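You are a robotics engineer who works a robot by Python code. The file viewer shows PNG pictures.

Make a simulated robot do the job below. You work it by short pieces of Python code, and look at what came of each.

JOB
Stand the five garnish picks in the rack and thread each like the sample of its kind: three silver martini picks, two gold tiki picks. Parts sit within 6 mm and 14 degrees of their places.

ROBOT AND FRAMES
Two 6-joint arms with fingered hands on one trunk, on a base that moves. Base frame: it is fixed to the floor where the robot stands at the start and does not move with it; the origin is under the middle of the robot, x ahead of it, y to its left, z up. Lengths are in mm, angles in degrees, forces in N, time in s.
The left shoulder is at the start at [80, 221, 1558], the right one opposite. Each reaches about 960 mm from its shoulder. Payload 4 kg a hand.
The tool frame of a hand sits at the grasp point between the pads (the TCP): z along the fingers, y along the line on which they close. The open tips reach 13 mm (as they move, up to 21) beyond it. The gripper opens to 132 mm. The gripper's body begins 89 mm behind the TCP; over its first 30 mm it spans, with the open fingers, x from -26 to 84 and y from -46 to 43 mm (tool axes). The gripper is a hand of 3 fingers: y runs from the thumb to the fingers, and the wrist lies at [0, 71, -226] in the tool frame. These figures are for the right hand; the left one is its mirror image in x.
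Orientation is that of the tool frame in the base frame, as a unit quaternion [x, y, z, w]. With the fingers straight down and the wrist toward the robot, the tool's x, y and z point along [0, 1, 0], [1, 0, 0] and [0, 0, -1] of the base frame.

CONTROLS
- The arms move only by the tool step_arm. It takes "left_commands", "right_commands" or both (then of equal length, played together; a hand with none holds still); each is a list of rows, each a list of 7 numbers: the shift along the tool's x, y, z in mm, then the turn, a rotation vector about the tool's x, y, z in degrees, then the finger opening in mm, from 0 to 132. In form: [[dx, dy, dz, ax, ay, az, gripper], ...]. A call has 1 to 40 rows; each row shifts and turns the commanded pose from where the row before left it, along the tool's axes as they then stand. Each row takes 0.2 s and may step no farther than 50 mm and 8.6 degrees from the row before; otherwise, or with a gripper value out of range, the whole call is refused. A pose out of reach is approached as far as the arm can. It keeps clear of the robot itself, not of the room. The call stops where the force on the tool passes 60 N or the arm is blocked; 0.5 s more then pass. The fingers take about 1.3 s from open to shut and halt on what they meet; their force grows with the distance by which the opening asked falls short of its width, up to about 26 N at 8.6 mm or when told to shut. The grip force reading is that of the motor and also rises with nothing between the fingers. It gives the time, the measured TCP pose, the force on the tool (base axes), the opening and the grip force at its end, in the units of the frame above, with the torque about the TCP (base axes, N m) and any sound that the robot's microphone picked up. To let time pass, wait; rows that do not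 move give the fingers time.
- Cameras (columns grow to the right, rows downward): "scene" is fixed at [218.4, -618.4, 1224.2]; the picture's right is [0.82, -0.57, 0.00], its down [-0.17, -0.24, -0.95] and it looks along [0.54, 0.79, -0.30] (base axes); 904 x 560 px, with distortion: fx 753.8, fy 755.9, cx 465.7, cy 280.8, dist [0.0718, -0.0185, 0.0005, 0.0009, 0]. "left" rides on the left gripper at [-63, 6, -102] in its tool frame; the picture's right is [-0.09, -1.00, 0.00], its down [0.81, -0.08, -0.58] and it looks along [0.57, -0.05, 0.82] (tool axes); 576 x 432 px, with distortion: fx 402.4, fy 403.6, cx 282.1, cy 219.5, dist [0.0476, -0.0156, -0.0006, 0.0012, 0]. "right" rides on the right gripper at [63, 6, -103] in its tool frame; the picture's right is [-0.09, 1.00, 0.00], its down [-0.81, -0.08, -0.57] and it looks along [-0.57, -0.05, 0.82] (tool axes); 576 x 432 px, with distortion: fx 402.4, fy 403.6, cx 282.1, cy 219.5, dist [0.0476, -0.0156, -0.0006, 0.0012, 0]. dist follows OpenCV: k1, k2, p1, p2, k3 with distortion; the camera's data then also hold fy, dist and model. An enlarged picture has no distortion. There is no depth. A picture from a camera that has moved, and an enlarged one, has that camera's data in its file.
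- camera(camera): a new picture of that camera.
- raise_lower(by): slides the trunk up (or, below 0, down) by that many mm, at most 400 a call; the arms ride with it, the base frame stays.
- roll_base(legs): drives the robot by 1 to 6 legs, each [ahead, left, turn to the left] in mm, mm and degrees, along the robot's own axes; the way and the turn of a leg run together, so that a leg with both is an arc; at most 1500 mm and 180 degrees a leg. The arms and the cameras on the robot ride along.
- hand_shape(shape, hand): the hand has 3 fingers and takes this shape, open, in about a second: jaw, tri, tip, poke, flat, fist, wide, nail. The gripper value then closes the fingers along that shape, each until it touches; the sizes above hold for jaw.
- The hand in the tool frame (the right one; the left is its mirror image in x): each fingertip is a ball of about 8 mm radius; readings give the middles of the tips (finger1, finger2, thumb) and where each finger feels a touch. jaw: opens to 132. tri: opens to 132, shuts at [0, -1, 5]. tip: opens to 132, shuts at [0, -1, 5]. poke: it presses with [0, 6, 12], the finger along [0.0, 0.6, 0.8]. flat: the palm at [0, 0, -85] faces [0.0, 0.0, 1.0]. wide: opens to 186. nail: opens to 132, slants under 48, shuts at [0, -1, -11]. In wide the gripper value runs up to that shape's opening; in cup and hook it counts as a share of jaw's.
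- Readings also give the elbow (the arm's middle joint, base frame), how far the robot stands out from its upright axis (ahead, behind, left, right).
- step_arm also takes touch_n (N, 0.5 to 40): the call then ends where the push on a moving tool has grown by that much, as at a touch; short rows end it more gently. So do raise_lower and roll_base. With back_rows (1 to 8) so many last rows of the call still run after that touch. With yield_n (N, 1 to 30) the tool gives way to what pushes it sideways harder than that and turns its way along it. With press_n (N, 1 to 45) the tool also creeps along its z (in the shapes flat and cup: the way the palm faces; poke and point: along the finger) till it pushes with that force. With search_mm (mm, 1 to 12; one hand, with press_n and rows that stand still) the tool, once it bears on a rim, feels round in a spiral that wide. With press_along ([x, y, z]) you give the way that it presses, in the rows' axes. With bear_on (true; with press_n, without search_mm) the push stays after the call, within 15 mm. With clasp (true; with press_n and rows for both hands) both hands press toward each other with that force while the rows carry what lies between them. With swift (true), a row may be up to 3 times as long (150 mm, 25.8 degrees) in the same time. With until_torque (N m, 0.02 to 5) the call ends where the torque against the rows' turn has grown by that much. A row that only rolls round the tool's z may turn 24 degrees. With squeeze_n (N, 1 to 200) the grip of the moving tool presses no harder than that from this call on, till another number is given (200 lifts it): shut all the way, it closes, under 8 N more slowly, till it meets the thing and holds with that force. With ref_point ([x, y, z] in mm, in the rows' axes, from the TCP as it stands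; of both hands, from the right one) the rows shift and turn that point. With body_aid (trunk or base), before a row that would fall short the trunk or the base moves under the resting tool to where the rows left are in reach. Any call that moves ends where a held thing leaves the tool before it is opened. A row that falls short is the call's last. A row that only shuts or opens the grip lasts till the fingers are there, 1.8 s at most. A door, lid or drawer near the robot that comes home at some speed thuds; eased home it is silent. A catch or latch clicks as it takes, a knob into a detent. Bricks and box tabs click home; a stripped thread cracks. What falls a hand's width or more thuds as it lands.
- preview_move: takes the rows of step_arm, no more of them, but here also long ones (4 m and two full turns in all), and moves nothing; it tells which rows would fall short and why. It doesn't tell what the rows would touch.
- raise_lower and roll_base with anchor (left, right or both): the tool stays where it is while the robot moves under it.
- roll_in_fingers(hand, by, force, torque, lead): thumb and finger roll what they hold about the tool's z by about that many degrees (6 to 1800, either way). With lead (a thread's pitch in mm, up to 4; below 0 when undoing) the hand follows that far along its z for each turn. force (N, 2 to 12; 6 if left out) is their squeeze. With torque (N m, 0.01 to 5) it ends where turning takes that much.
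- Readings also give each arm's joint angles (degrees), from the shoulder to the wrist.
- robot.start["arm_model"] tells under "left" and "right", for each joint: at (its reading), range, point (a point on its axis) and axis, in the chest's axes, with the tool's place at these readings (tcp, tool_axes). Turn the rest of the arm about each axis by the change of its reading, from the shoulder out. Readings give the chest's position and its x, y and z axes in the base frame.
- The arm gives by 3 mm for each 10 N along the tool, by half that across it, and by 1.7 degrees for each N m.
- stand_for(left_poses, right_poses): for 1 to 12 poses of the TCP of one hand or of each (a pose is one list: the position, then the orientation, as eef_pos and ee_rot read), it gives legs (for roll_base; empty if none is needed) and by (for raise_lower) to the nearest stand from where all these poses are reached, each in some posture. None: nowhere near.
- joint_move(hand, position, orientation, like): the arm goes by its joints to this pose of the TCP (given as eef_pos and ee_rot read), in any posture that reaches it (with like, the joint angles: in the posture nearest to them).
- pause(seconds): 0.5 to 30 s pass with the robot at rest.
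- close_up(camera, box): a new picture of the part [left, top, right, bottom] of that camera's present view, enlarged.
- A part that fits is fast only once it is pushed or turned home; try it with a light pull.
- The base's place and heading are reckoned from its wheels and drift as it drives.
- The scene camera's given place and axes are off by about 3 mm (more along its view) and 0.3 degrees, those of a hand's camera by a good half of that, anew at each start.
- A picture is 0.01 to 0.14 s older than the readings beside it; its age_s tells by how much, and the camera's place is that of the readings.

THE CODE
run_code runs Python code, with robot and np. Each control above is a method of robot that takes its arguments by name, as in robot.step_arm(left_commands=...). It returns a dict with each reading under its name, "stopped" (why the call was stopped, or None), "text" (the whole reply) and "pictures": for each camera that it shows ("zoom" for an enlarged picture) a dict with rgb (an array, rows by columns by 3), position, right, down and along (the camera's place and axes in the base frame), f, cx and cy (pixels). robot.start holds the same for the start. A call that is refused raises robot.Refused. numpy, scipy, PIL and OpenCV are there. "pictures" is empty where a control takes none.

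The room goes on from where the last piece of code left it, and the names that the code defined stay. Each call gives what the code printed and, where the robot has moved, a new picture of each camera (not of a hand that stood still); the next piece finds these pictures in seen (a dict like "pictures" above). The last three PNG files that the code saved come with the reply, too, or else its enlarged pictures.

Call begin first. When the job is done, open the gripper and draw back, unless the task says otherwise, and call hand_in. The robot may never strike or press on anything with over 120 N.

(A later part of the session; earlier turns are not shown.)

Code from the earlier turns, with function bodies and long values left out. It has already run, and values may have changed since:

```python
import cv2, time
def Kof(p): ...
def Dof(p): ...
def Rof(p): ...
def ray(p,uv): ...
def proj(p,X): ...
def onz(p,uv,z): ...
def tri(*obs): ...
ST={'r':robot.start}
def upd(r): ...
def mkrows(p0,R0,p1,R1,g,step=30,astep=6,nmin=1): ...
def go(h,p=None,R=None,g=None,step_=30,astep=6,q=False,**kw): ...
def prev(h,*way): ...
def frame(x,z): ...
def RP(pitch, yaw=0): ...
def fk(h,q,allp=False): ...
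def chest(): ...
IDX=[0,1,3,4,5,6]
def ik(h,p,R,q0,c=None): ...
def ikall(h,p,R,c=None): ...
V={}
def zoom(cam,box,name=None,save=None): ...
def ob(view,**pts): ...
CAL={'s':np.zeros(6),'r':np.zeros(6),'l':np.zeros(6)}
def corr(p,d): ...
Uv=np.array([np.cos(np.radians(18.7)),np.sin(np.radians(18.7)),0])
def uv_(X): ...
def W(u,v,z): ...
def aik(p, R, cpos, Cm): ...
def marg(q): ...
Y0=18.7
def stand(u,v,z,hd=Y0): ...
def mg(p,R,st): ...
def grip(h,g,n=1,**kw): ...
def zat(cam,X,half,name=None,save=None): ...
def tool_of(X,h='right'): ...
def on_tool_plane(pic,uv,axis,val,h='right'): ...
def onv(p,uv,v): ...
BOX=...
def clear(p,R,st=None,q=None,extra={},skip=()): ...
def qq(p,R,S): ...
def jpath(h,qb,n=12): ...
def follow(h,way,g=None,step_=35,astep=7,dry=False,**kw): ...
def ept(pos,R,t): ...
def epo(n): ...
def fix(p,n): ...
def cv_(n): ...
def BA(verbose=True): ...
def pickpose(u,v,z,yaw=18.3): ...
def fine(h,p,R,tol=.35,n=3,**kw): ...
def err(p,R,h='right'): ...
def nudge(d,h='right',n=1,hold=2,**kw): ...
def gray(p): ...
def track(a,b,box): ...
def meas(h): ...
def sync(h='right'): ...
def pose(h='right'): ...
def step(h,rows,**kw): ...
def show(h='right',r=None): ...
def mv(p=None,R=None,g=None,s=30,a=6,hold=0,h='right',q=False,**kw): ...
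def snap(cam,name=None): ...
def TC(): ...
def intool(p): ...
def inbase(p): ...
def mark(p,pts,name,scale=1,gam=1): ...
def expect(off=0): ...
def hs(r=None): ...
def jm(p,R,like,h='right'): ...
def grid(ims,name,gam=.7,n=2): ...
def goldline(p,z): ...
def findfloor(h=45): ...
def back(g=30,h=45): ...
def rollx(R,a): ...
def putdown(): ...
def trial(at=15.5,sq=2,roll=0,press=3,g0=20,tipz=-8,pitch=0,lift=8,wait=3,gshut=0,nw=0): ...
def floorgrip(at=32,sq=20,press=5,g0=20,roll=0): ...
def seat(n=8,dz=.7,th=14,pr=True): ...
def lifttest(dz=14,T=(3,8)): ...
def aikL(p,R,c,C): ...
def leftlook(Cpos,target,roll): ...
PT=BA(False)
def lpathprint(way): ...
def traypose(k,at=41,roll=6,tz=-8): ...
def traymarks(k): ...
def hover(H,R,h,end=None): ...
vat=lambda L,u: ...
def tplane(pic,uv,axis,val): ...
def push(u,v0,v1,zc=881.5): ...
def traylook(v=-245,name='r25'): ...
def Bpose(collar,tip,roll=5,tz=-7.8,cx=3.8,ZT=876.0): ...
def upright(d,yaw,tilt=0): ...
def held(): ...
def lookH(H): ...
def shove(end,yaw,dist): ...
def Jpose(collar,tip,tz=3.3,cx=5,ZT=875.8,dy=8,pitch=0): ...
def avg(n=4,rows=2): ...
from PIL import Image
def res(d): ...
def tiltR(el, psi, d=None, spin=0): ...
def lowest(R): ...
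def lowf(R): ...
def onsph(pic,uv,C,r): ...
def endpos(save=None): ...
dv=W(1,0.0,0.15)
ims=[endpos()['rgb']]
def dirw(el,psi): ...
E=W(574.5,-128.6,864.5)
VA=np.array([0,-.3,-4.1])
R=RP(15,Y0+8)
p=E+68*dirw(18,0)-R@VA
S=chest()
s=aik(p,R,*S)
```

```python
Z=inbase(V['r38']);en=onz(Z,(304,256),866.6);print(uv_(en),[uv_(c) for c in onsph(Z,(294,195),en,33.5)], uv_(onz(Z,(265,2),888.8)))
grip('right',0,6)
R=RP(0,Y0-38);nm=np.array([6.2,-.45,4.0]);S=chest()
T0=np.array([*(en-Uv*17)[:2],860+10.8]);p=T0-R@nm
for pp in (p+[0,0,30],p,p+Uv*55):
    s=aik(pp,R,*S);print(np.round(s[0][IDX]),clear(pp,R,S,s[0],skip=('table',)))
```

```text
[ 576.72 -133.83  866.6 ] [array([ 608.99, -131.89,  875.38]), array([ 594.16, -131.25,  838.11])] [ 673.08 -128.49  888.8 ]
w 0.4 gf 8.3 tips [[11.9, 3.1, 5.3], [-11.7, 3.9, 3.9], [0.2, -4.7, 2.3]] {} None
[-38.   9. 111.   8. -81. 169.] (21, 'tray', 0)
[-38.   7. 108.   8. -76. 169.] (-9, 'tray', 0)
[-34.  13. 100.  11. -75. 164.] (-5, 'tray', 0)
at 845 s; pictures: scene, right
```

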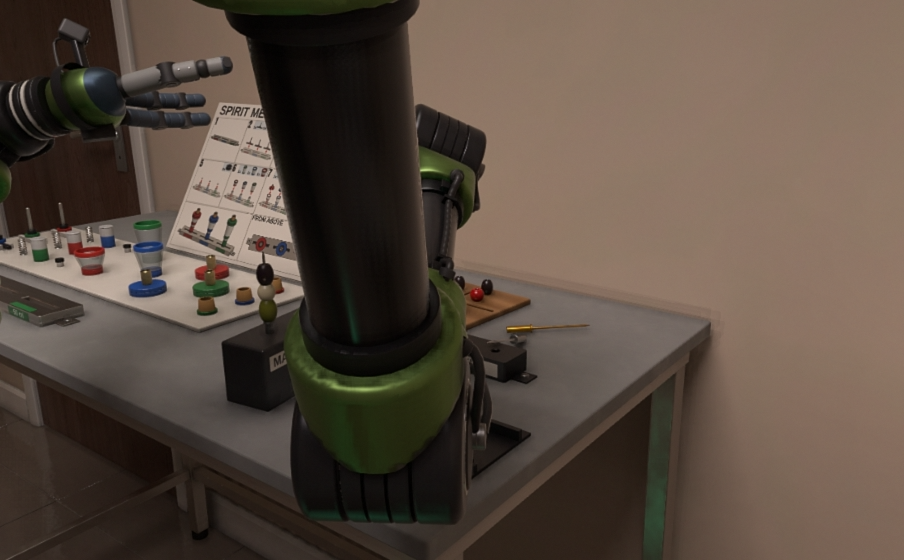

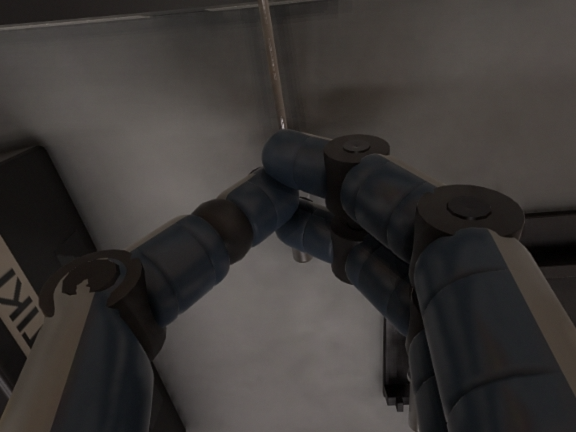

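```python
BOX['tray']=[480,595,-308,-166,860,878]
grip('right',3,3)
tips=np.array(ST['r']['right_fingertips']);nm=(tips[0]+tips[2])/2
R=rollx(RP(0,Y0-35),-12);print('y axis z',R[2,1])
if R[2,1]<0: R=rollx(RP(0,Y0-35),12)
low=min((tips@R.T)[:,2]);p=np.array([*(en-Uv*17)[:2],0])-R@nm;p[2]=860+10.6-low
print([np.round(uv_(p+R@t),1) for t in tips])
for pp in (p+[0,0,30],p,p+Uv*55):
    s=aik(pp,R,*S);print(np.round(s[0][IDX]),clear(pp,R,S,s[0],skip=('table',)))
mv(p+[0,0,30],R,s=15,a=5,hold=1)
r=mv(p,R,s=4,hold=1,touch_n=1.5)
ims=[snap('right')['rgb']]
if not r['stopped']:
    r=mv(p+Uv*25,R,s=2,hold=1,touch_n=1.5);ims.append(snap('right')['rgb'])
grid(ims,'a.png')
```

```text
w 3.0 gf 0.0 tips [[12.4, 9.1, 4.1], [-12.3, 9.0, 4.9], [0.1, -9.9, 4.5]] {} None
y axis z 0.2079116908177593
[array([ 559.5, -144.9,  874.9]), array([ 539.2, -130.8,  874.1]), array([ 560. , -122.7,  870.6])]
[-39.  16. 103.   7. -93. 168.] (28, 'block', 7)
[-39.  15. 100.   7. -88. 167.] (8, 'tray', 0)
[-35.  21.  91.   8. -86. 163.] (11, 'tray', 0)
t 848.4 uvz [ 554.81 -130.15  907.16] read- [-0.12 -0.49  0.14] 0.1deg F [0.0, -0.4, -0.3] w 3.0 gf 0.1 J [-40.  16. 104.   6. -93. 168.]  []
t 850.6 uvz [ 554.84 -129.79  877.22] read- [-0.29  0.25  0.88] 0.2deg F [-0.7, -0.4, 0.3] w 3.0 gf 0.0 J [-40.  14. 101.   6. -88. 168.]  []
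t 853.6 uvz [ 579.83 -129.74  876.96] read- [-0.36  0.53 -0.56] 0.3deg F [0.5, -0.3, 0.9] w 2.7 gf 0.1 J [-38.  17.  97.   7. -87. 166.]  []
at 854 s; pictures: scene, right, a.png
```

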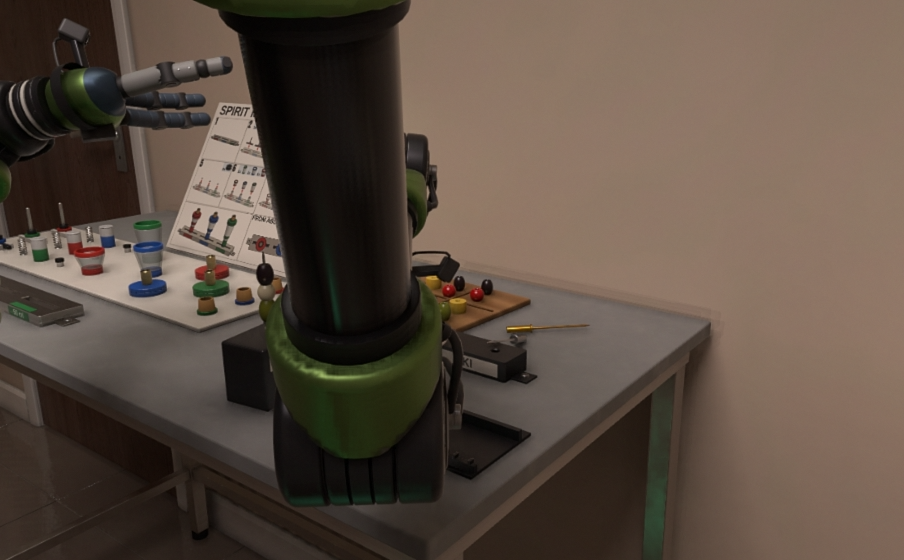

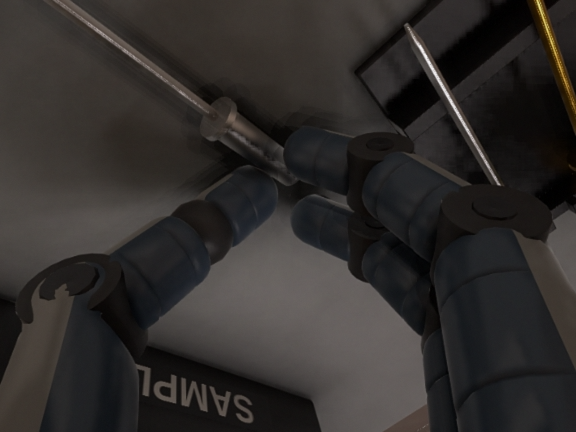

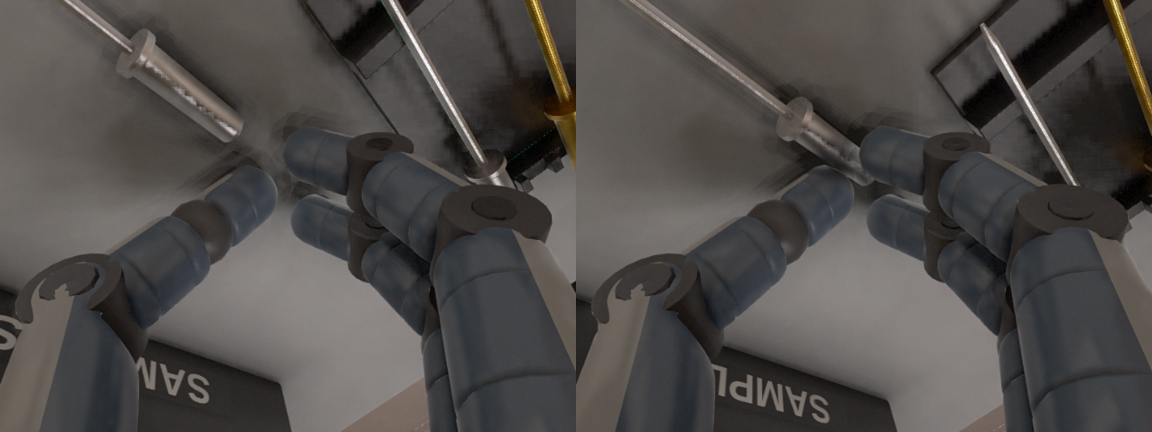

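```python
mv(p+[0,0,2],R,s=5,hold=1,q=True)
grip('right',0,6)
tips=np.array(ST['r']['right_fingertips']);nm=(tips[0]+tips[2])/2
R=rollx(RP(0,Y0-38),8)
low=min((tips@R.T)[:,2]);p=np.array([*(en-Uv*16)[:2],0])-R@nm;p[2]=860+10.3-low
print([np.round(uv_(p+R@t),1) for t in tips],clear(p,R,skip=('table',)))
r=mv(p,R,s=3,a=3,hold=1,touch_n=1.5)
ims=[snap('right')['rgb']]
if not r['stopped']:
    r=mv(p+Uv*22,R,s=2,hold=1,touch_n=1.5);ims.append(snap('right')['rgb'])
grid(ims,'a.png')
```

```text
w 0.0 gf 7.8 tips [[12.4, 2.3, 5.1], [-12.5, 4.0, 3.8], [0.5, -3.2, 2.4]] {} None
[array([ 563.8, -139.5,  870.3]), array([ 543.1, -125.6,  871.4]), array([ 557.6, -128.2,  873.7])] (-4, 'tray', 0)
t 858.9 uvz [ 554.97 -130.58  875.6 ] read- [-0.4  0.2 -0.4] 0.1deg F [0.0, 0.1, 0.1] w 0.0 gf 7.7 J [-38.   2. 113.  10. -68. 167.]  []
t 861.8 uvz [ 577.12 -130.61  875.43] read- [ 0.41  0.05 -1.33] 0.2deg F [-0.7, -0.2, 0.8] w 0.0 gf 8.4 J [-36.   4. 110.  12. -68. 165.]  []
at 862 s; pictures: scene, right, a.png
```

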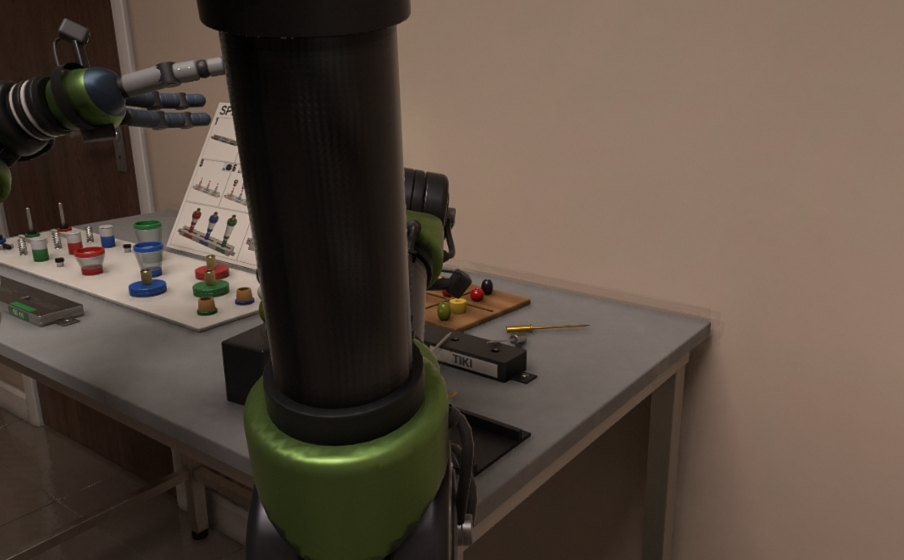

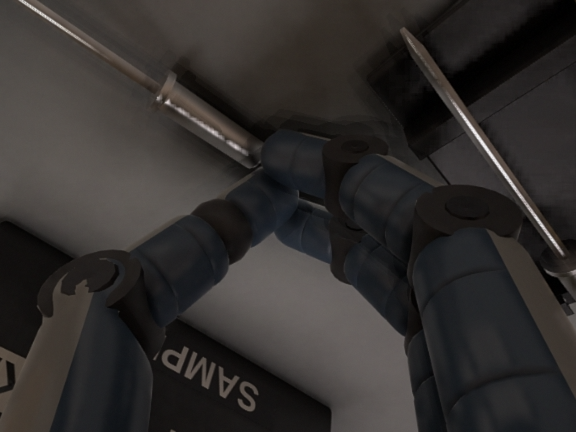

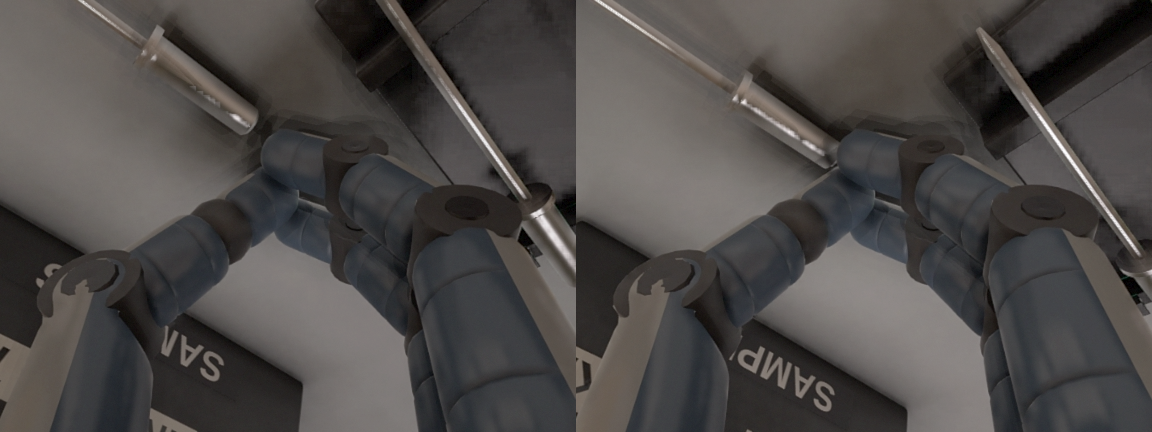

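```python
r=mv(p+Uv*52,R,s=2,hold=1,touch_n=2)
mv(pose()[0]-Uv*4,q=True);mv(pose()[0]+[0,0,35],s=8,q=True)
grip('right',40,3)
mv(W(632,-133,905),RP(0,Y0),s=10,a=5,hold=2)
a=snap('right','r39');zat('left',W(660,-130,885),70,'l36','a.png')
```

```text
t 865.8 uvz [ 607.2  -130.64  875.55] read- [ 0.88 -0.12 -0.65] 0.2deg F [-1.0, 0.2, 0.8] w 0.0 gf 7.9 J [-33.   8. 105.  14. -68. 162.]  []
w 39.7 gf 0.1 tips [[13.9, 27.8, 4.9], [-12.2, 27.6, 4.9], [-0.3, -28.4, 4.5]] {} None
t 872.6 uvz [ 632.67 -133.54  903.96] read- [ 1.   -0.81 -1.56] 0.1deg F [-0.42, -0.01, 0.13] w 39.7 gf 0.0 J [-28.  21.  95.  34. -92. 128.]  []
at 873 s; pictures: scene, right, a.png
```

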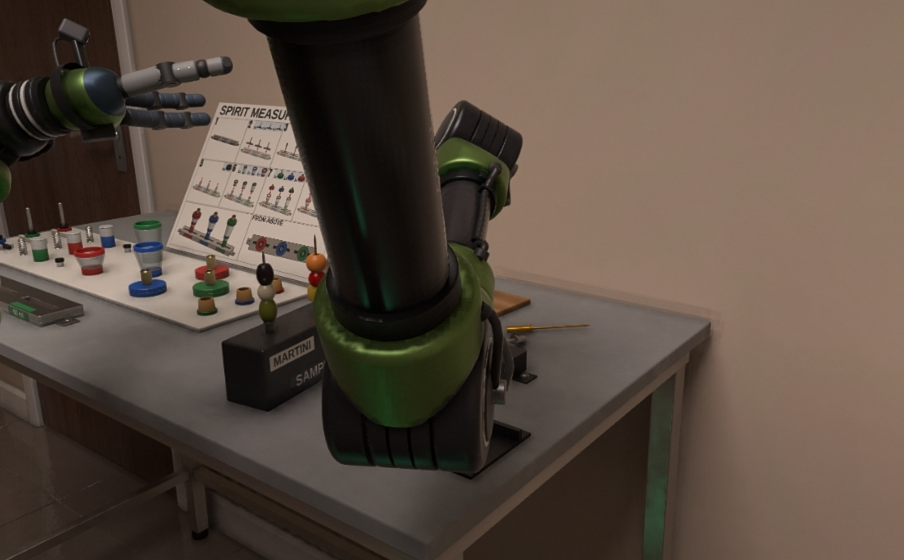

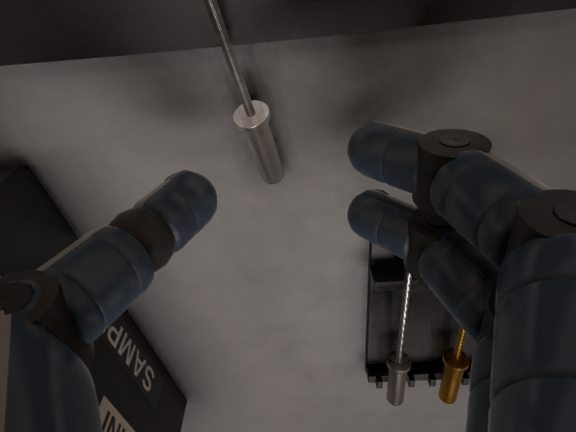

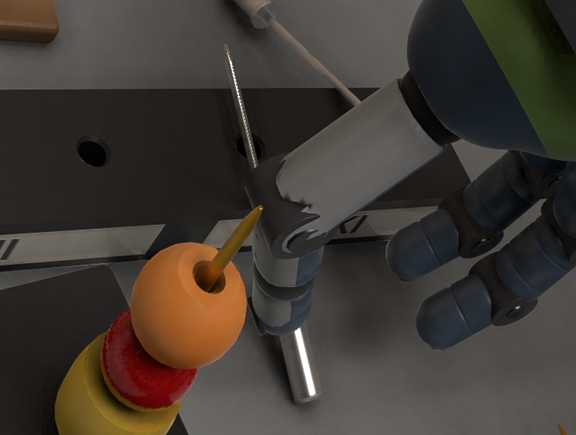

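```python
z=zoom('right',[180,70,340,190],'r40','a.png')
Z=inbase(V['r39']);L=corr(V['l36'],CAL['l'])
print('end',uv_(tri((L,(307,396)),(Z,(273,177)))[0]),tri((L,(307,396)),(Z,(273,177)))[1])
en=onz(Z,(273,176),866.3);print(uv_(en),[uv_(c) for c in onsph(Z,(252,113),en,33.5)],[uv_(c) for c in onsph(L,(226,45),en,111.5)])
print('rack edge',uv_(onz(Z,(226,44),887)),uv_(onz(Z,(500,17),887)))
```

```text
end [ 620.78 -129.    867.71] [0.01 0.01]
[ 620.46 -128.93  866.3 ] [array([ 651.11, -125.58,  879.38]), array([ 635.95, -121.09,  837.65])] [array([700.21, -95.48, 936.68]), array([ 722.48, -118.29,  910.  ])]
rack edge [ 673.65 -121.95  887.  ] [ 672.89 -194.69  887.  ]
at 873 s; pictures: a.png
```

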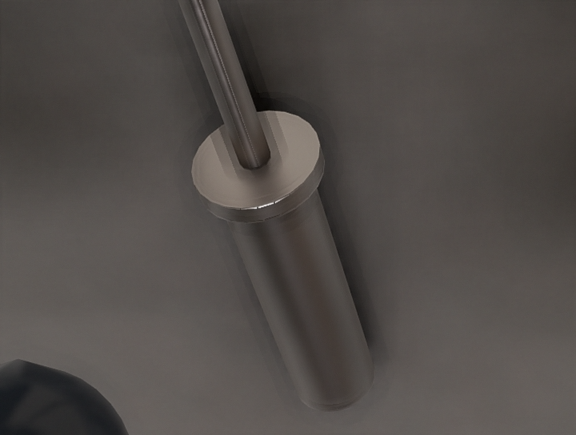

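```python
def circ(pic,items,name,gam=.7):
    im=np.ascontiguousarray((255*(pic['rgb']/255.)**gam).astype('uint8'))
    for X,r in items:
        X=np.array(X,float);a=X-pic['position'];a/=np.linalg.norm(a);b=np.cross(a,[0.3,0.5,.8]);b/=np.linalg.norm(b);c=np.cross(a,b)
        pts=proj(pic,[X+r*(b*np.cos(t)+c*np.sin(t)) for t in np.linspace(0,6.283,40)])
        for q in pts: cv2.circle(im,(int(round(q[0])),int(round(q[1]))),1,(0,255,255),-1)
    if name: Image.fromarray(im).save(name)
    return im
E=W(620.5,-129,864.3);el0,ps0=23,6.2;D0=dirw(el0,ps0);TZ=np.array([0,0,4.7])
R=RP(-3,Y0+ps0);p=E+17.5*D0-R@TZ
grip('right',18,3)
mv(p+[0,0,14],R,s=6,a=3,hold=1,q=True)
r=mv(p,R,s=2,hold=2,touch_n=1.5);hs()
z=zoom('right',[190,90,410,255],'r41');T=intool(z)
Rw=pose()[1];pw=pose()[0]
circ(T,[(t,8) for t in ST['r']['right_fingertips']]+[(Rw.T@(E+s*D0-pw),r_) for s,r_ in ((1,4.75),(17.5,4.75),(33.5,6))],'a.png')
```

```text
w 19.5 gf 0.0 tips [[11.7, 17.0, 5.6], [-11.7, 16.8, 4.6], [0.1, -17.7, 4.1]] {} None
t 877.6 uvz [ 636.97 -127.15  875.57] read- [ 1.2   0.46 -1.47] 0.3deg F [-0.22, -0.46, 0.5] w 19.1 gf 0.1 J [-27.  24.  86.  37. -93. 121.]  []
w 19.1 gf 0.1 tips [[11.7, 17.0, 5.6], [-12.0, 17.3, 5.7], [0.1, -17.7, 4.1]] touch [[15.9, 14.7, 14.1], None, None] F [-0.22, -0.46, 0.5]
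at 878 s; pictures: scene, right, a.png
```

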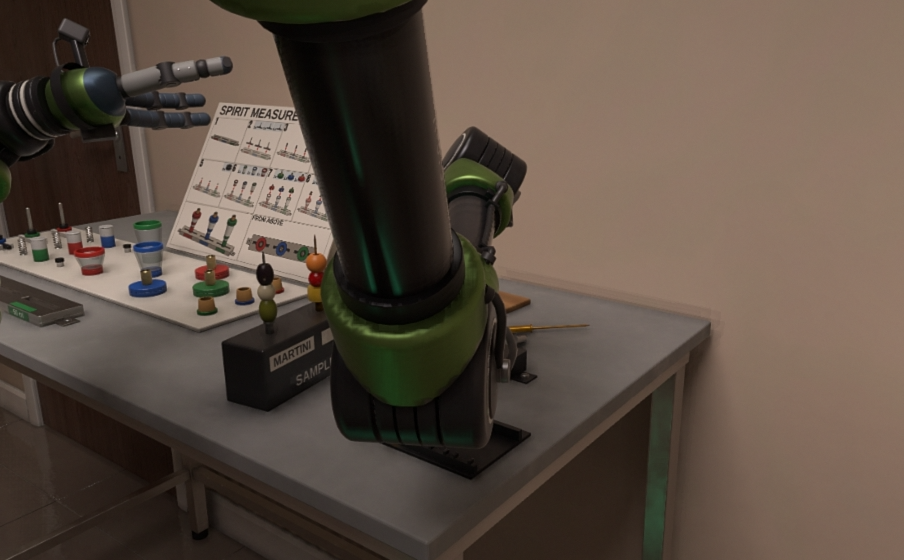

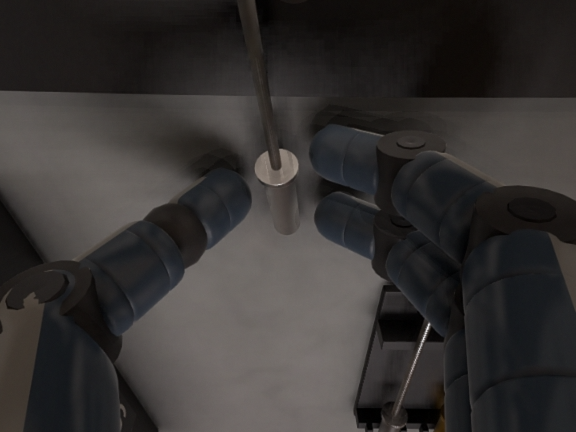

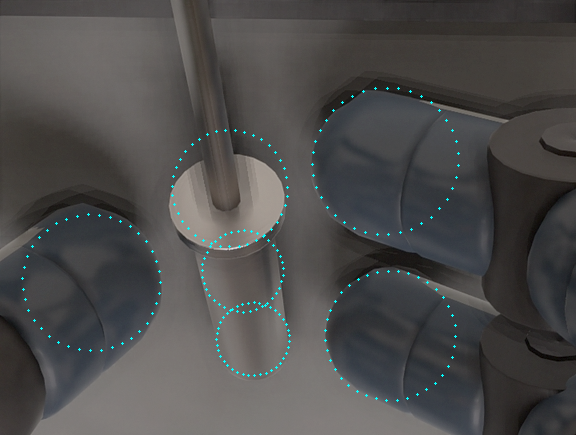

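```python
BZ=[170,60,450,270]
ims=[]
step('right',[[0,0,0,0,0,0,8.5]]*3,squeeze_n=3);hs();ims.append(zoom('right',BZ)['rgb'])
step('right',[[0,0,0,0,0,0,5]]*2);hs();ims.append(zoom('right',BZ)['rgb'])
grid(ims,'a.png')
```

```text
w 11.0 gf 3.5 tips [[12.5, 13.4, 6.2], [-12.1, 12.2, 5.0], [-0.8, -11.8, 2.7]] touch [[15.7, 11.5, 12.6], None, [0.0, -4.0, 3.8]] F [0.14, -0.22, 0.8] 
w 10.9 gf 2.7 tips [[12.4, 12.7, 4.5], [-11.9, 11.0, 5.4], [-0.8, -11.8, 2.7]] touch [[16.0, 10.2, 10.1], [-10.2, 3.6, 7.5], [0.0, -3.4, 4.0]] F [0.01, -0.39, 0.57]
at 880 s; pictures: scene, right, a.png
```

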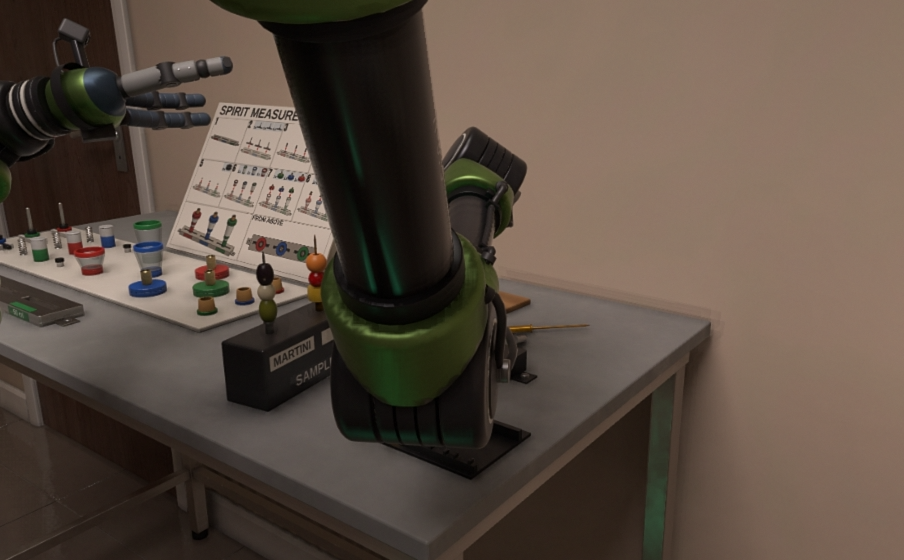

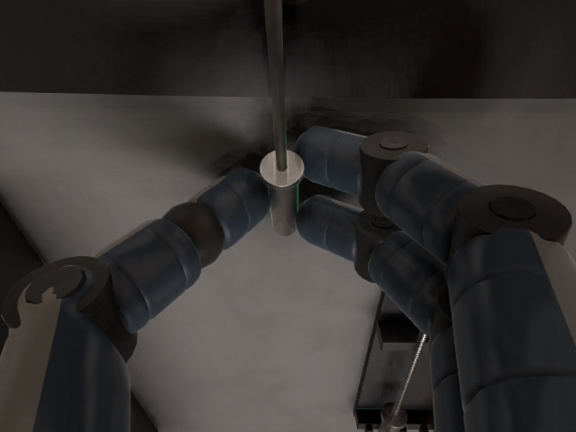

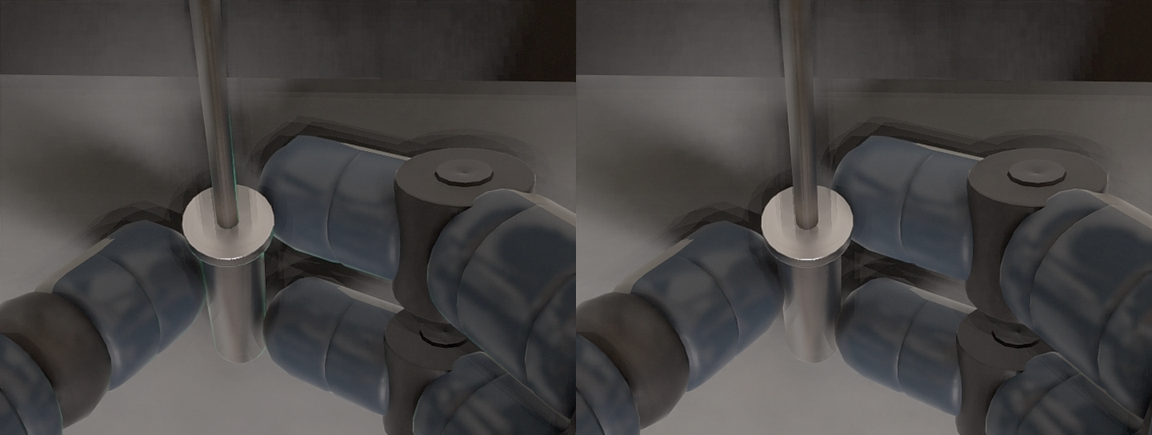

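```python
ims=[]
nudge([0,0,2],hold=1);hs();ims.append(zoom('right',BZ)['rgb'])
for i in range(3):
    nudge([0,0,1],hold=2);hs();ims.append(zoom('right',BZ)['rgb']);print(ST['r']['clock'])
grid(ims,'a.png')
```

```text
w 11.0 gf 2.9 tips [[12.4, 12.7, 4.5], [-11.9, 11.0, 5.4], [-0.8, -11.8, 2.7]] touch [[11.9, 6.8, -0.2], [-10.1, 4.1, 6.8], [-0.1, -4.0, 4.3]] F None 
w 9.9 gf 2.9 tips [[12.4, 12.7, 4.5], [-11.9, 11.0, 5.4], [-0.8, -11.8, 2.7]] touch [[12.5, 6.4, 0.1], [-9.5, 3.6, 7.0], [-0.7, -4.3, 3.9]] F [-0.36, 0.07, 0.06] 
881.1
w 7.6 gf 3.4 tips [[12.4, 12.7, 4.5], [-11.6, 9.9, 5.2], [0.0, -11.6, 4.1]] touch [[12.3, 5.9, 0.2], [-10.1, 2.8, 7.2], [0.1, -4.8, 2.6]] F [-0.2, -0.17, -0.13] 
882.2
w 7.9 gf 2.8 tips [[12.4, 12.7, 4.5], [-11.6, 9.9, 5.2], [0.0, -11.2, 3.1]] touch [[11.1, 5.9, -0.3], [-10.1, 3.4, 6.9], [0.3, -4.6, 3.9]] F [-0.22, -0.35, -0.2] 
882.9
at 883 s; pictures: scene, right, a.png
```

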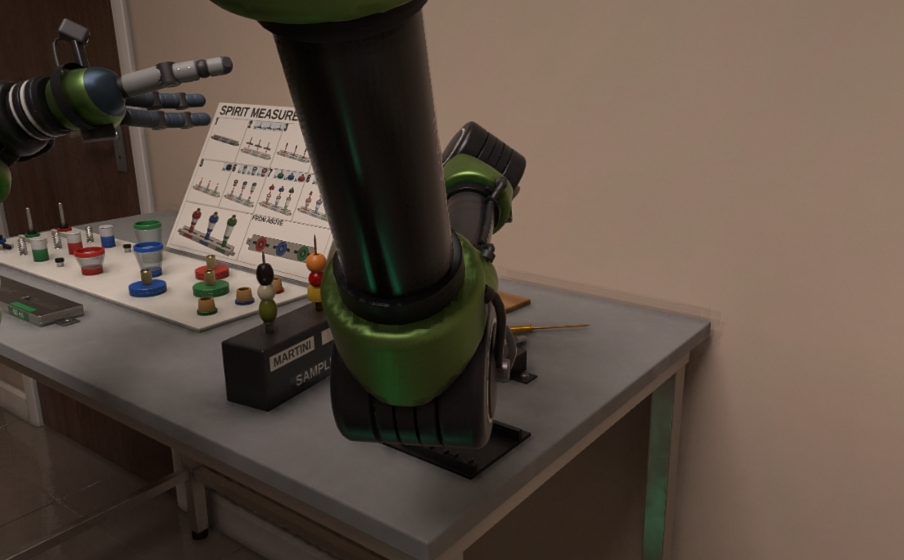

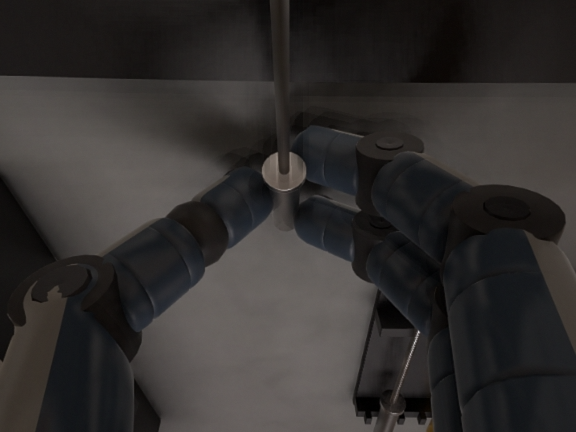

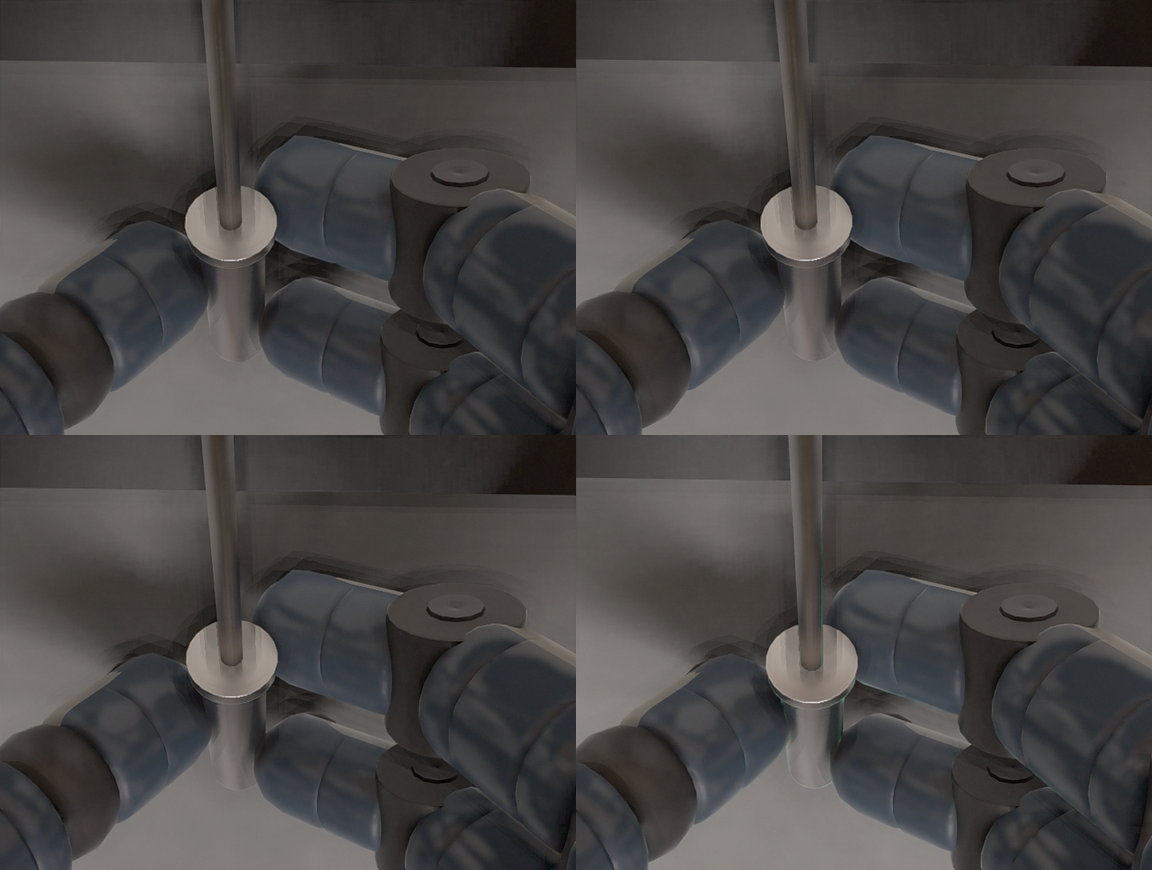

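```python
ims=[]
for i in range(4):
    nudge([0,0,1.5],hold=3);hs();ims.append(zoom('right',BZ)['rgb']);print(ST['r']['clock'])
grid(ims,'a.png')
```

```text
w 7.9 gf 3.1 tips [[12.4, 12.7, 4.5], [-11.6, 9.9, 5.2], [0.0, -11.2, 3.1]] touch [[12.6, 5.9, -0.3], [-10.0, 3.9, 7.1], [0.1, -4.3, 3.0]] F [0.1, -0.21, -0.27] 
883.8
w 7.9 gf 3.2 tips [[12.4, 12.7, 4.5], [-11.6, 9.9, 5.2], [0.0, -11.2, 3.1]] touch [[12.0, 6.4, 0.1], [-10.7, 4.0, 6.2], [-0.2, -3.8, 3.9]] F [-0.11, -0.14, -0.11] 
884.7
w 7.9 gf 2.8 tips [[12.4, 12.7, 4.5], [-11.6, 9.9, 5.2], [0.0, -11.2, 3.1]] touch [[11.2, 6.2, 0.3], [-8.9, 4.2, 7.2], [-0.3, -3.7, 4.0]] F [-0.03, 0.14, -0.3] 
885.6
w 7.9 gf 2.8 tips [[12.4, 12.7, 4.5], [-11.6, 9.9, 5.2], [0.0, -11.2, 3.1]] touch [[11.9, 5.8, 0.6], [-9.9, 3.6, 7.7], [-0.6, -4.2, 3.4]] F [-0.05, 0.03, -0.15] 
886.5
at 887 s; pictures: scene, right, a.png
```

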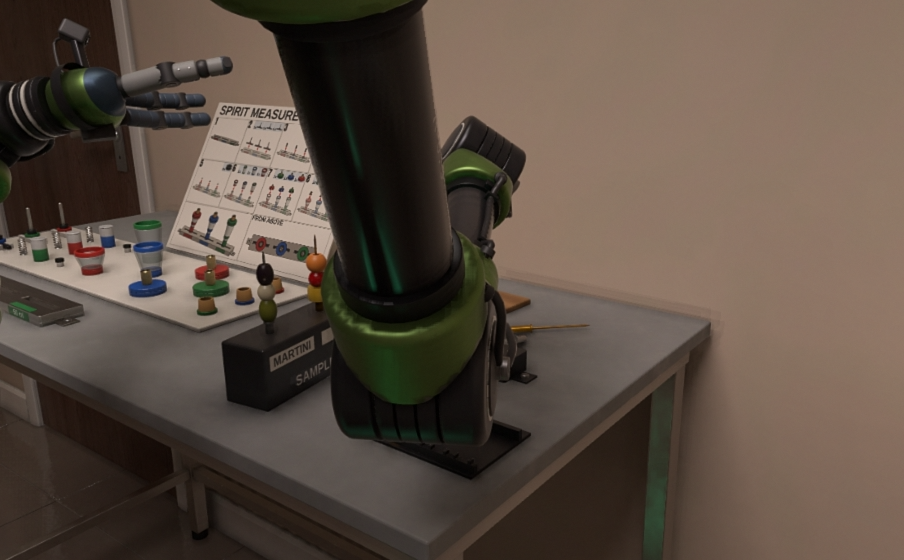

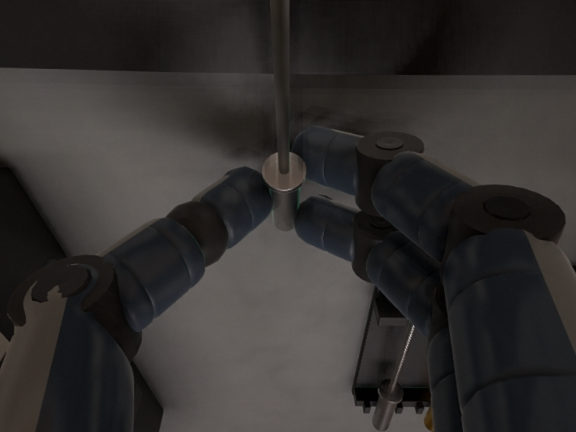

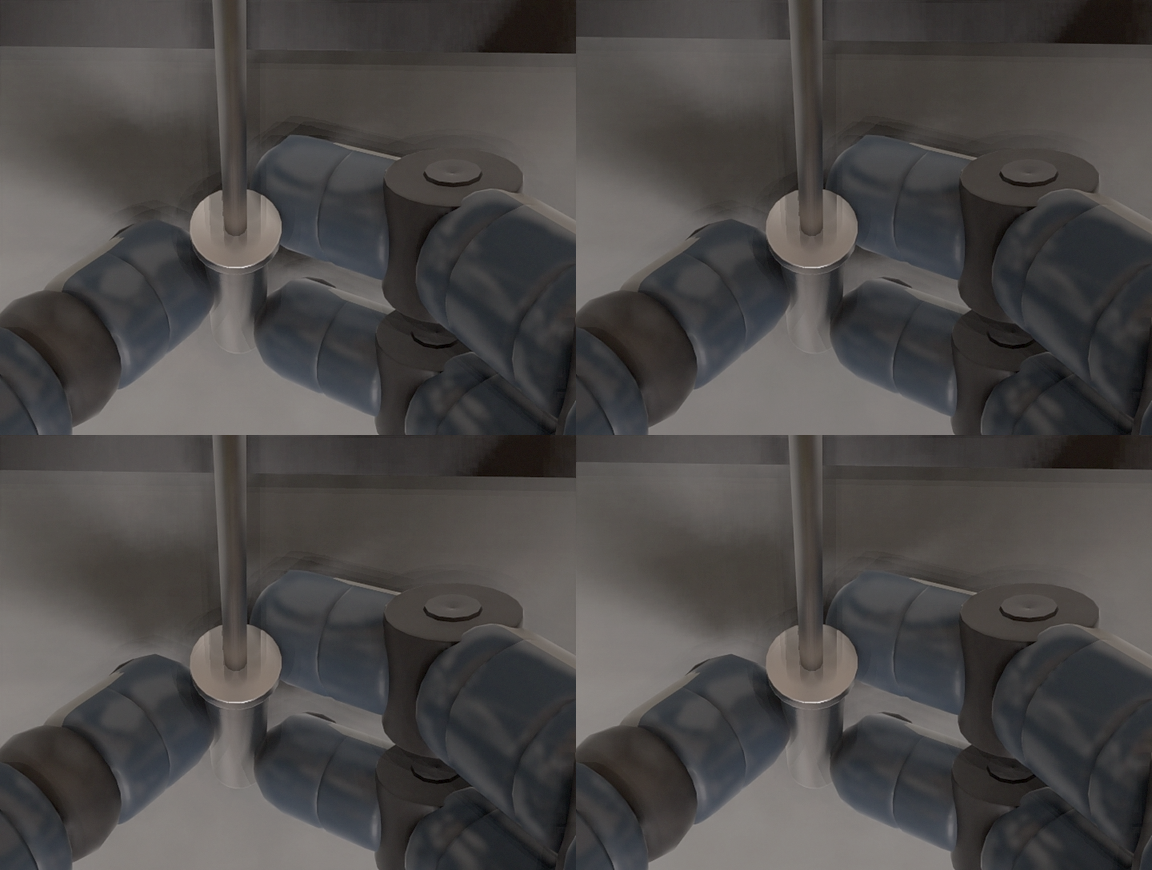

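```python
ims=[]
for i in range(4):
    step('right',[[0,0,0,0,0,0,5]]*4,squeeze_n=8);hs();ims.append(zoom('right',BZ)['rgb']);print(ST['r']['clock'])
grid(ims,'a.png')
```

```text
w 4.6 gf 0.0 tips [[11.7, 11.7, 6.5], [-11.7, 12.2, 5.6], [0.2, -11.6, 4.3]] touch [[3.9, 13.1, 3.5], [-4.3, 13.2, 4.5], None] F [-0.12, 0.08, -0.36] stopped in row 4 (right hand): the held thing left the tool; the commanded pose is now the measured one
888.4
w 5.9 gf 0.0 tips [[12.2, 11.4, 5.1], [-12.4, 11.1, 4.2], [0.2, -11.6, 4.3]] touch [[4.0, 11.9, 4.1], [-3.8, 11.4, 3.5], None] F [0.26, -0.28, 0.08] 
889.3
w 4.7 gf 0.0 tips [[13.2, 9.5, 5.4], [-11.9, 11.2, 6.0], [0.2, -11.6, 4.3]] touch [[3.7, 11.8, 3.9], [-4.5, 12.1, 4.2], None] F [-0.4, 0.17, -0.12] 
890.5
w 5.4 gf 0.1 tips [[13.2, 9.5, 5.4], [-12.0, 9.5, 4.7], [0.2, -11.6, 4.3]] touch [[4.2, 12.0, 4.0], [-3.9, 10.7, 4.2], None] F [0.04, 0.11, -0.22] 
891.5
at 892 s; pictures: scene, a.png
```

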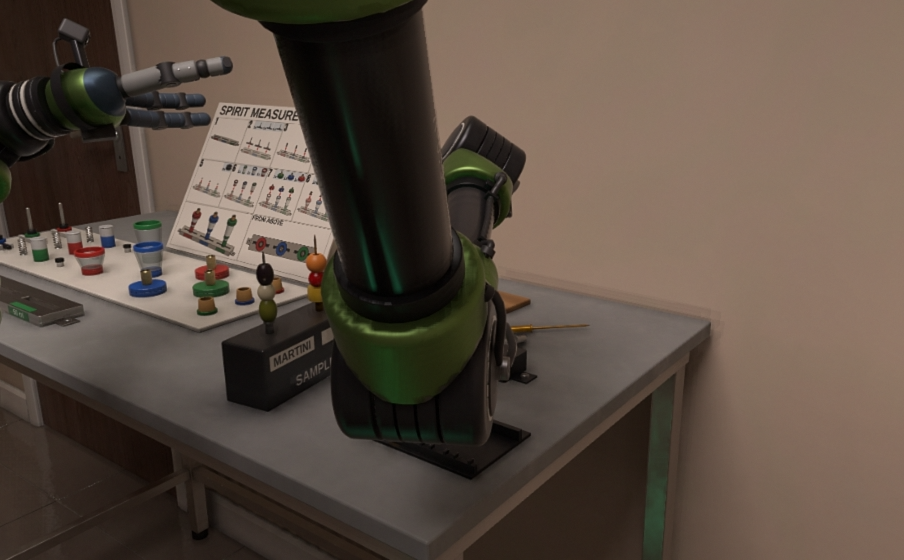

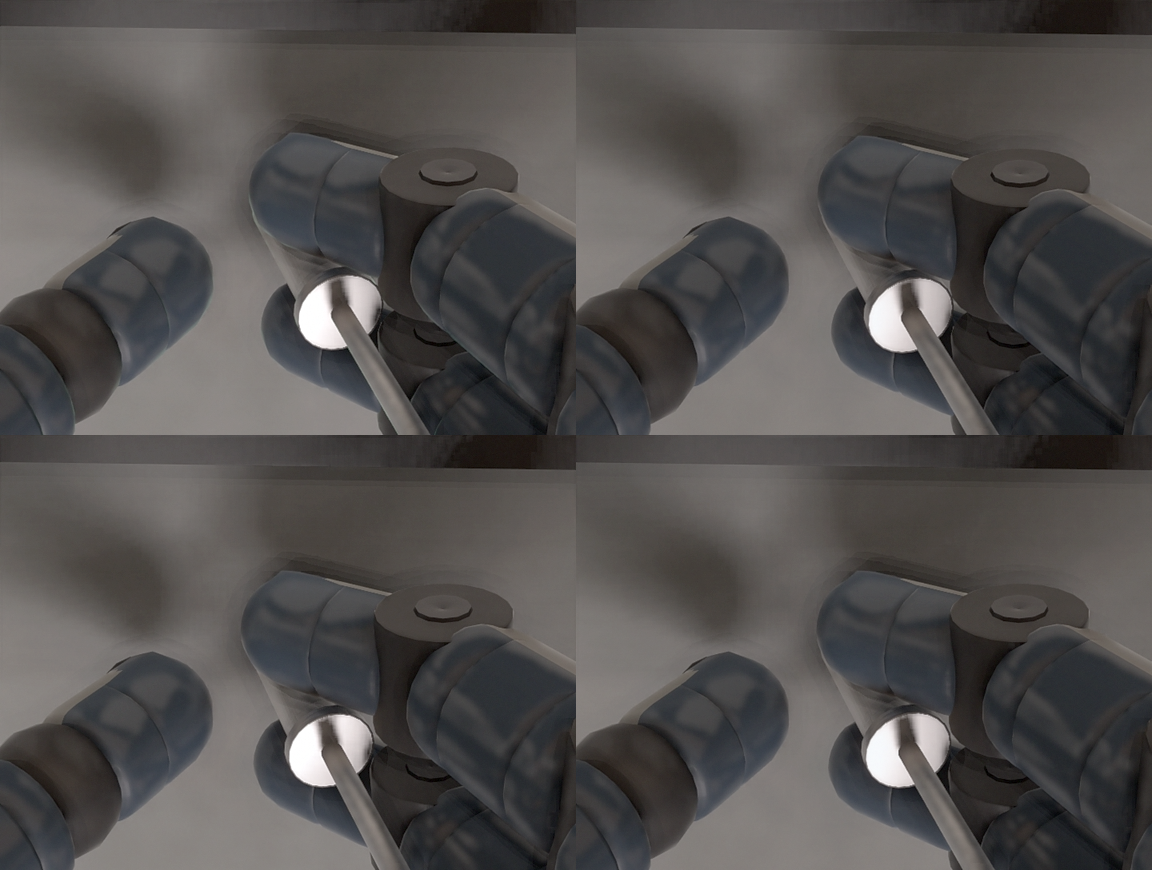

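```python
a=snap('right','r42');Image.fromarray((255*(a['rgb']/255.)**.7).astype('uint8')).save('b.png')
zoom('right',[270,140,400,240],'r43','c.png')
zat('left',W(637,-135,915),75,'l37','a.png');show()
```

```text
t 891.5 uvz [ 637.51 -126.47  886.8 ] read- [ 0.09 -0.03 -0.2 ] 0.0deg F [0.04, 0.11, -0.22] w 5.4 gf 0.1 J [-28.  24.  87.  38. -94. 122.]  []
at 892 s; pictures: b.png, c.png, a.png
```

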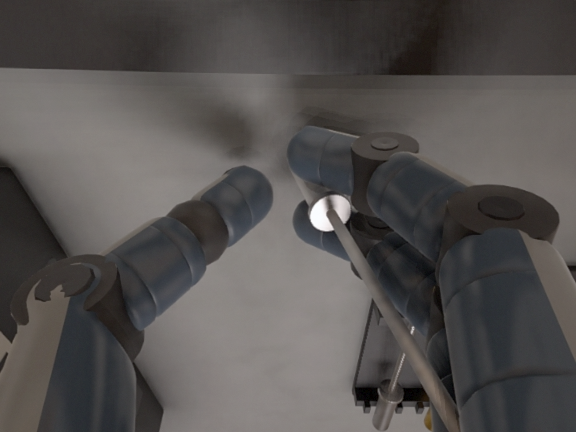

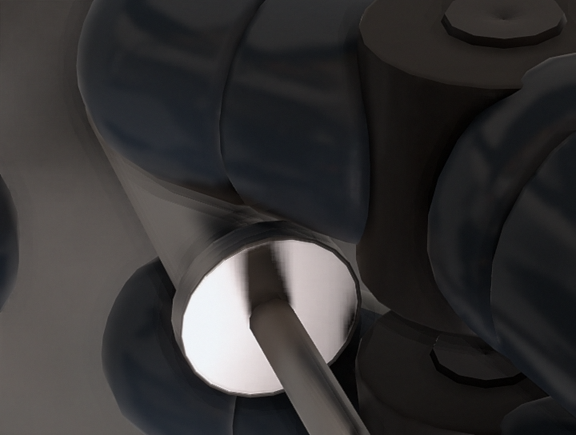

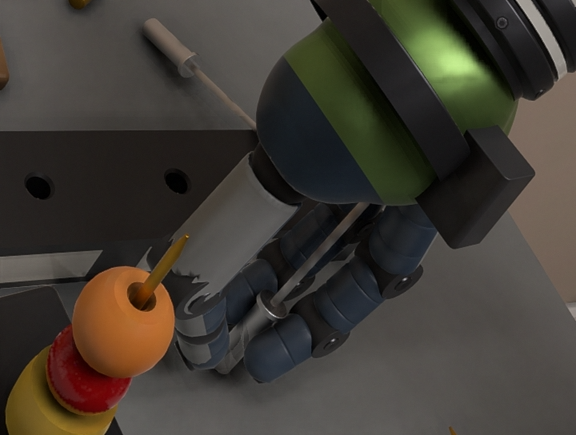

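```python
P,R=pose('right');L=corr(V['l37'],CAL['l']);Z=inbase(V['r43']);T=intool(V['r43'])
c,e=tri((L,(274,304)),(Z,(270,317)));print('collar',R.T@(c-P),e)
c0=tplane(T,(270,317),0,0);print('collar x=0',c0)
T2=intool(V['r42']);s1=tplane(T2,(450,425),0,0);print('shaft x=0',s1,(s1-c0)/np.linalg.norm(s1-c0))
Lt=dict(L);Lt['position']=R.T@(L['position']-P);Lt['right'],Lt['down'],Lt['along']=(R.T@Rof(L)).T
print([tplane(Lt,q,0,0) for q in ((222,368),(274,304),(361,205))])
print([proj(Lt,t) for t in ST['r']['right_fingertips']])
```

```text
collar [-0.16 14.25 -9.48] [0.99 0.99]
collar x=0 [ 0.   13.57 -8.52]
shaft x=0 [  0.    25.6  -68.27] [ 0.    0.2  -0.98]
[array([ 0.  , 12.73, 28.22]), array([ 0.  , 16.25, -8.58]), array([  0.  ,  25.06, -60.71])]
[array([224.86, 299.76]), array([260.2 , 360.53]), array([198.  , 340.87])]
at 892 s; pictures: none, as the robot has not moved
```

```python
ims=[];BZ=[200,110,420,275]
nudge([0,0,3],hold=2);hs();ims.append(zoom('right',BZ)['rgb'])
step('right',[[0,0,0,0,0,0,1.5]]*4,squeeze_n=5);hs();ims.append(zoom('right',BZ)['rgb'])
for i in range(2):
    upd(robot.pause(seconds=5));hs();ims.append(zoom('right',BZ)['rgb'])
grid(ims,'a.png')
S=chest()
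for yaw in (-40,-20,0,15):
  for roll in (0,11,-11):
    R=rollx(RP(0,Y0+yaw),roll);p=np.array([*PT['H1'][:2],895])-R@[0,6.9,24.3];s=aik(p,R,*S)
    print(yaw,roll,np.round((R@[0,.2,-.98])[2],3),[(np.round(q[IDX]).astype(int).tolist(),round(marg(q))) for q in s[:1]],clear(p,R,S,s[0] if s else None))
```

```text
w 4.8 gf 0.0 tips [[13.2, 9.5, 5.4], [-12.0, 9.5, 4.7], [0.2, -11.6, 4.3]] touch [[4.8, 10.9, 4.4], [-3.3, 12.0, 4.6], None] F [0.04, 0.11, -0.04] 
w 0.3 gf 4.8 tips [[11.7, 3.3, 5.1], [-11.9, 4.4, 5.3], [-0.5, -3.9, 3.4]] touch None F [0.05, 0.18, -0.27] 
w 0.3 gf 5.3 tips [[11.7, 3.3, 5.1], [-12.4, 3.6, 3.6], [0.0, -3.7, 2.8]] touch None F [0.03, -0.02, 0.02] 
w 0.3 gf 5.7 tips [[11.7, 3.3, 5.1], [-12.4, 3.6, 3.6], [0.0, -3.7, 2.8]] touch None F [0.04, 0.04, -0.07] 
-40 0 0.98 [([-43, 47, 52, 4, -60, 174], -2)] (29, 'block', 1)
-40 11 0.924 [([-43, 37, 67, 6, -54, 173], -1)] (19, 'block', 3)
-40 -11 1.0 [] (30, 'rack', 6)
-20 0 0.98 [([-41, 49, 49, 19, -63, 149], 23)] (33, 'block', 1)
-20 11 0.924 [([-39, 39, 63, 27, -59, 146], 26)] (19, 'sampT', 12)
-20 -11 1.0 [] (30, 'rack', 6)
0 0 0.98 [([-40, 52, 42, 31, -69, 126], 40)] (34, 'sampT', 12)
0 11 0.924 [([-36, 45, 54, 41, -68, 122], 47)] (25, 'sampT', 12)
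0 -11 1.0 [] (30, 'rack', 6)
15 0 0.98 [([-39, 57, 32, 37, -74, 110], 30)] (31, 'sampT', 12)
15 11 0.924 [([-35, 51, 42, 48, -75, 106], 40)] (29, 'rack', 0)
15 -11 1.0 [] (30, 'rack', 6)
at 904 s; pictures: scene, right, a.png
```

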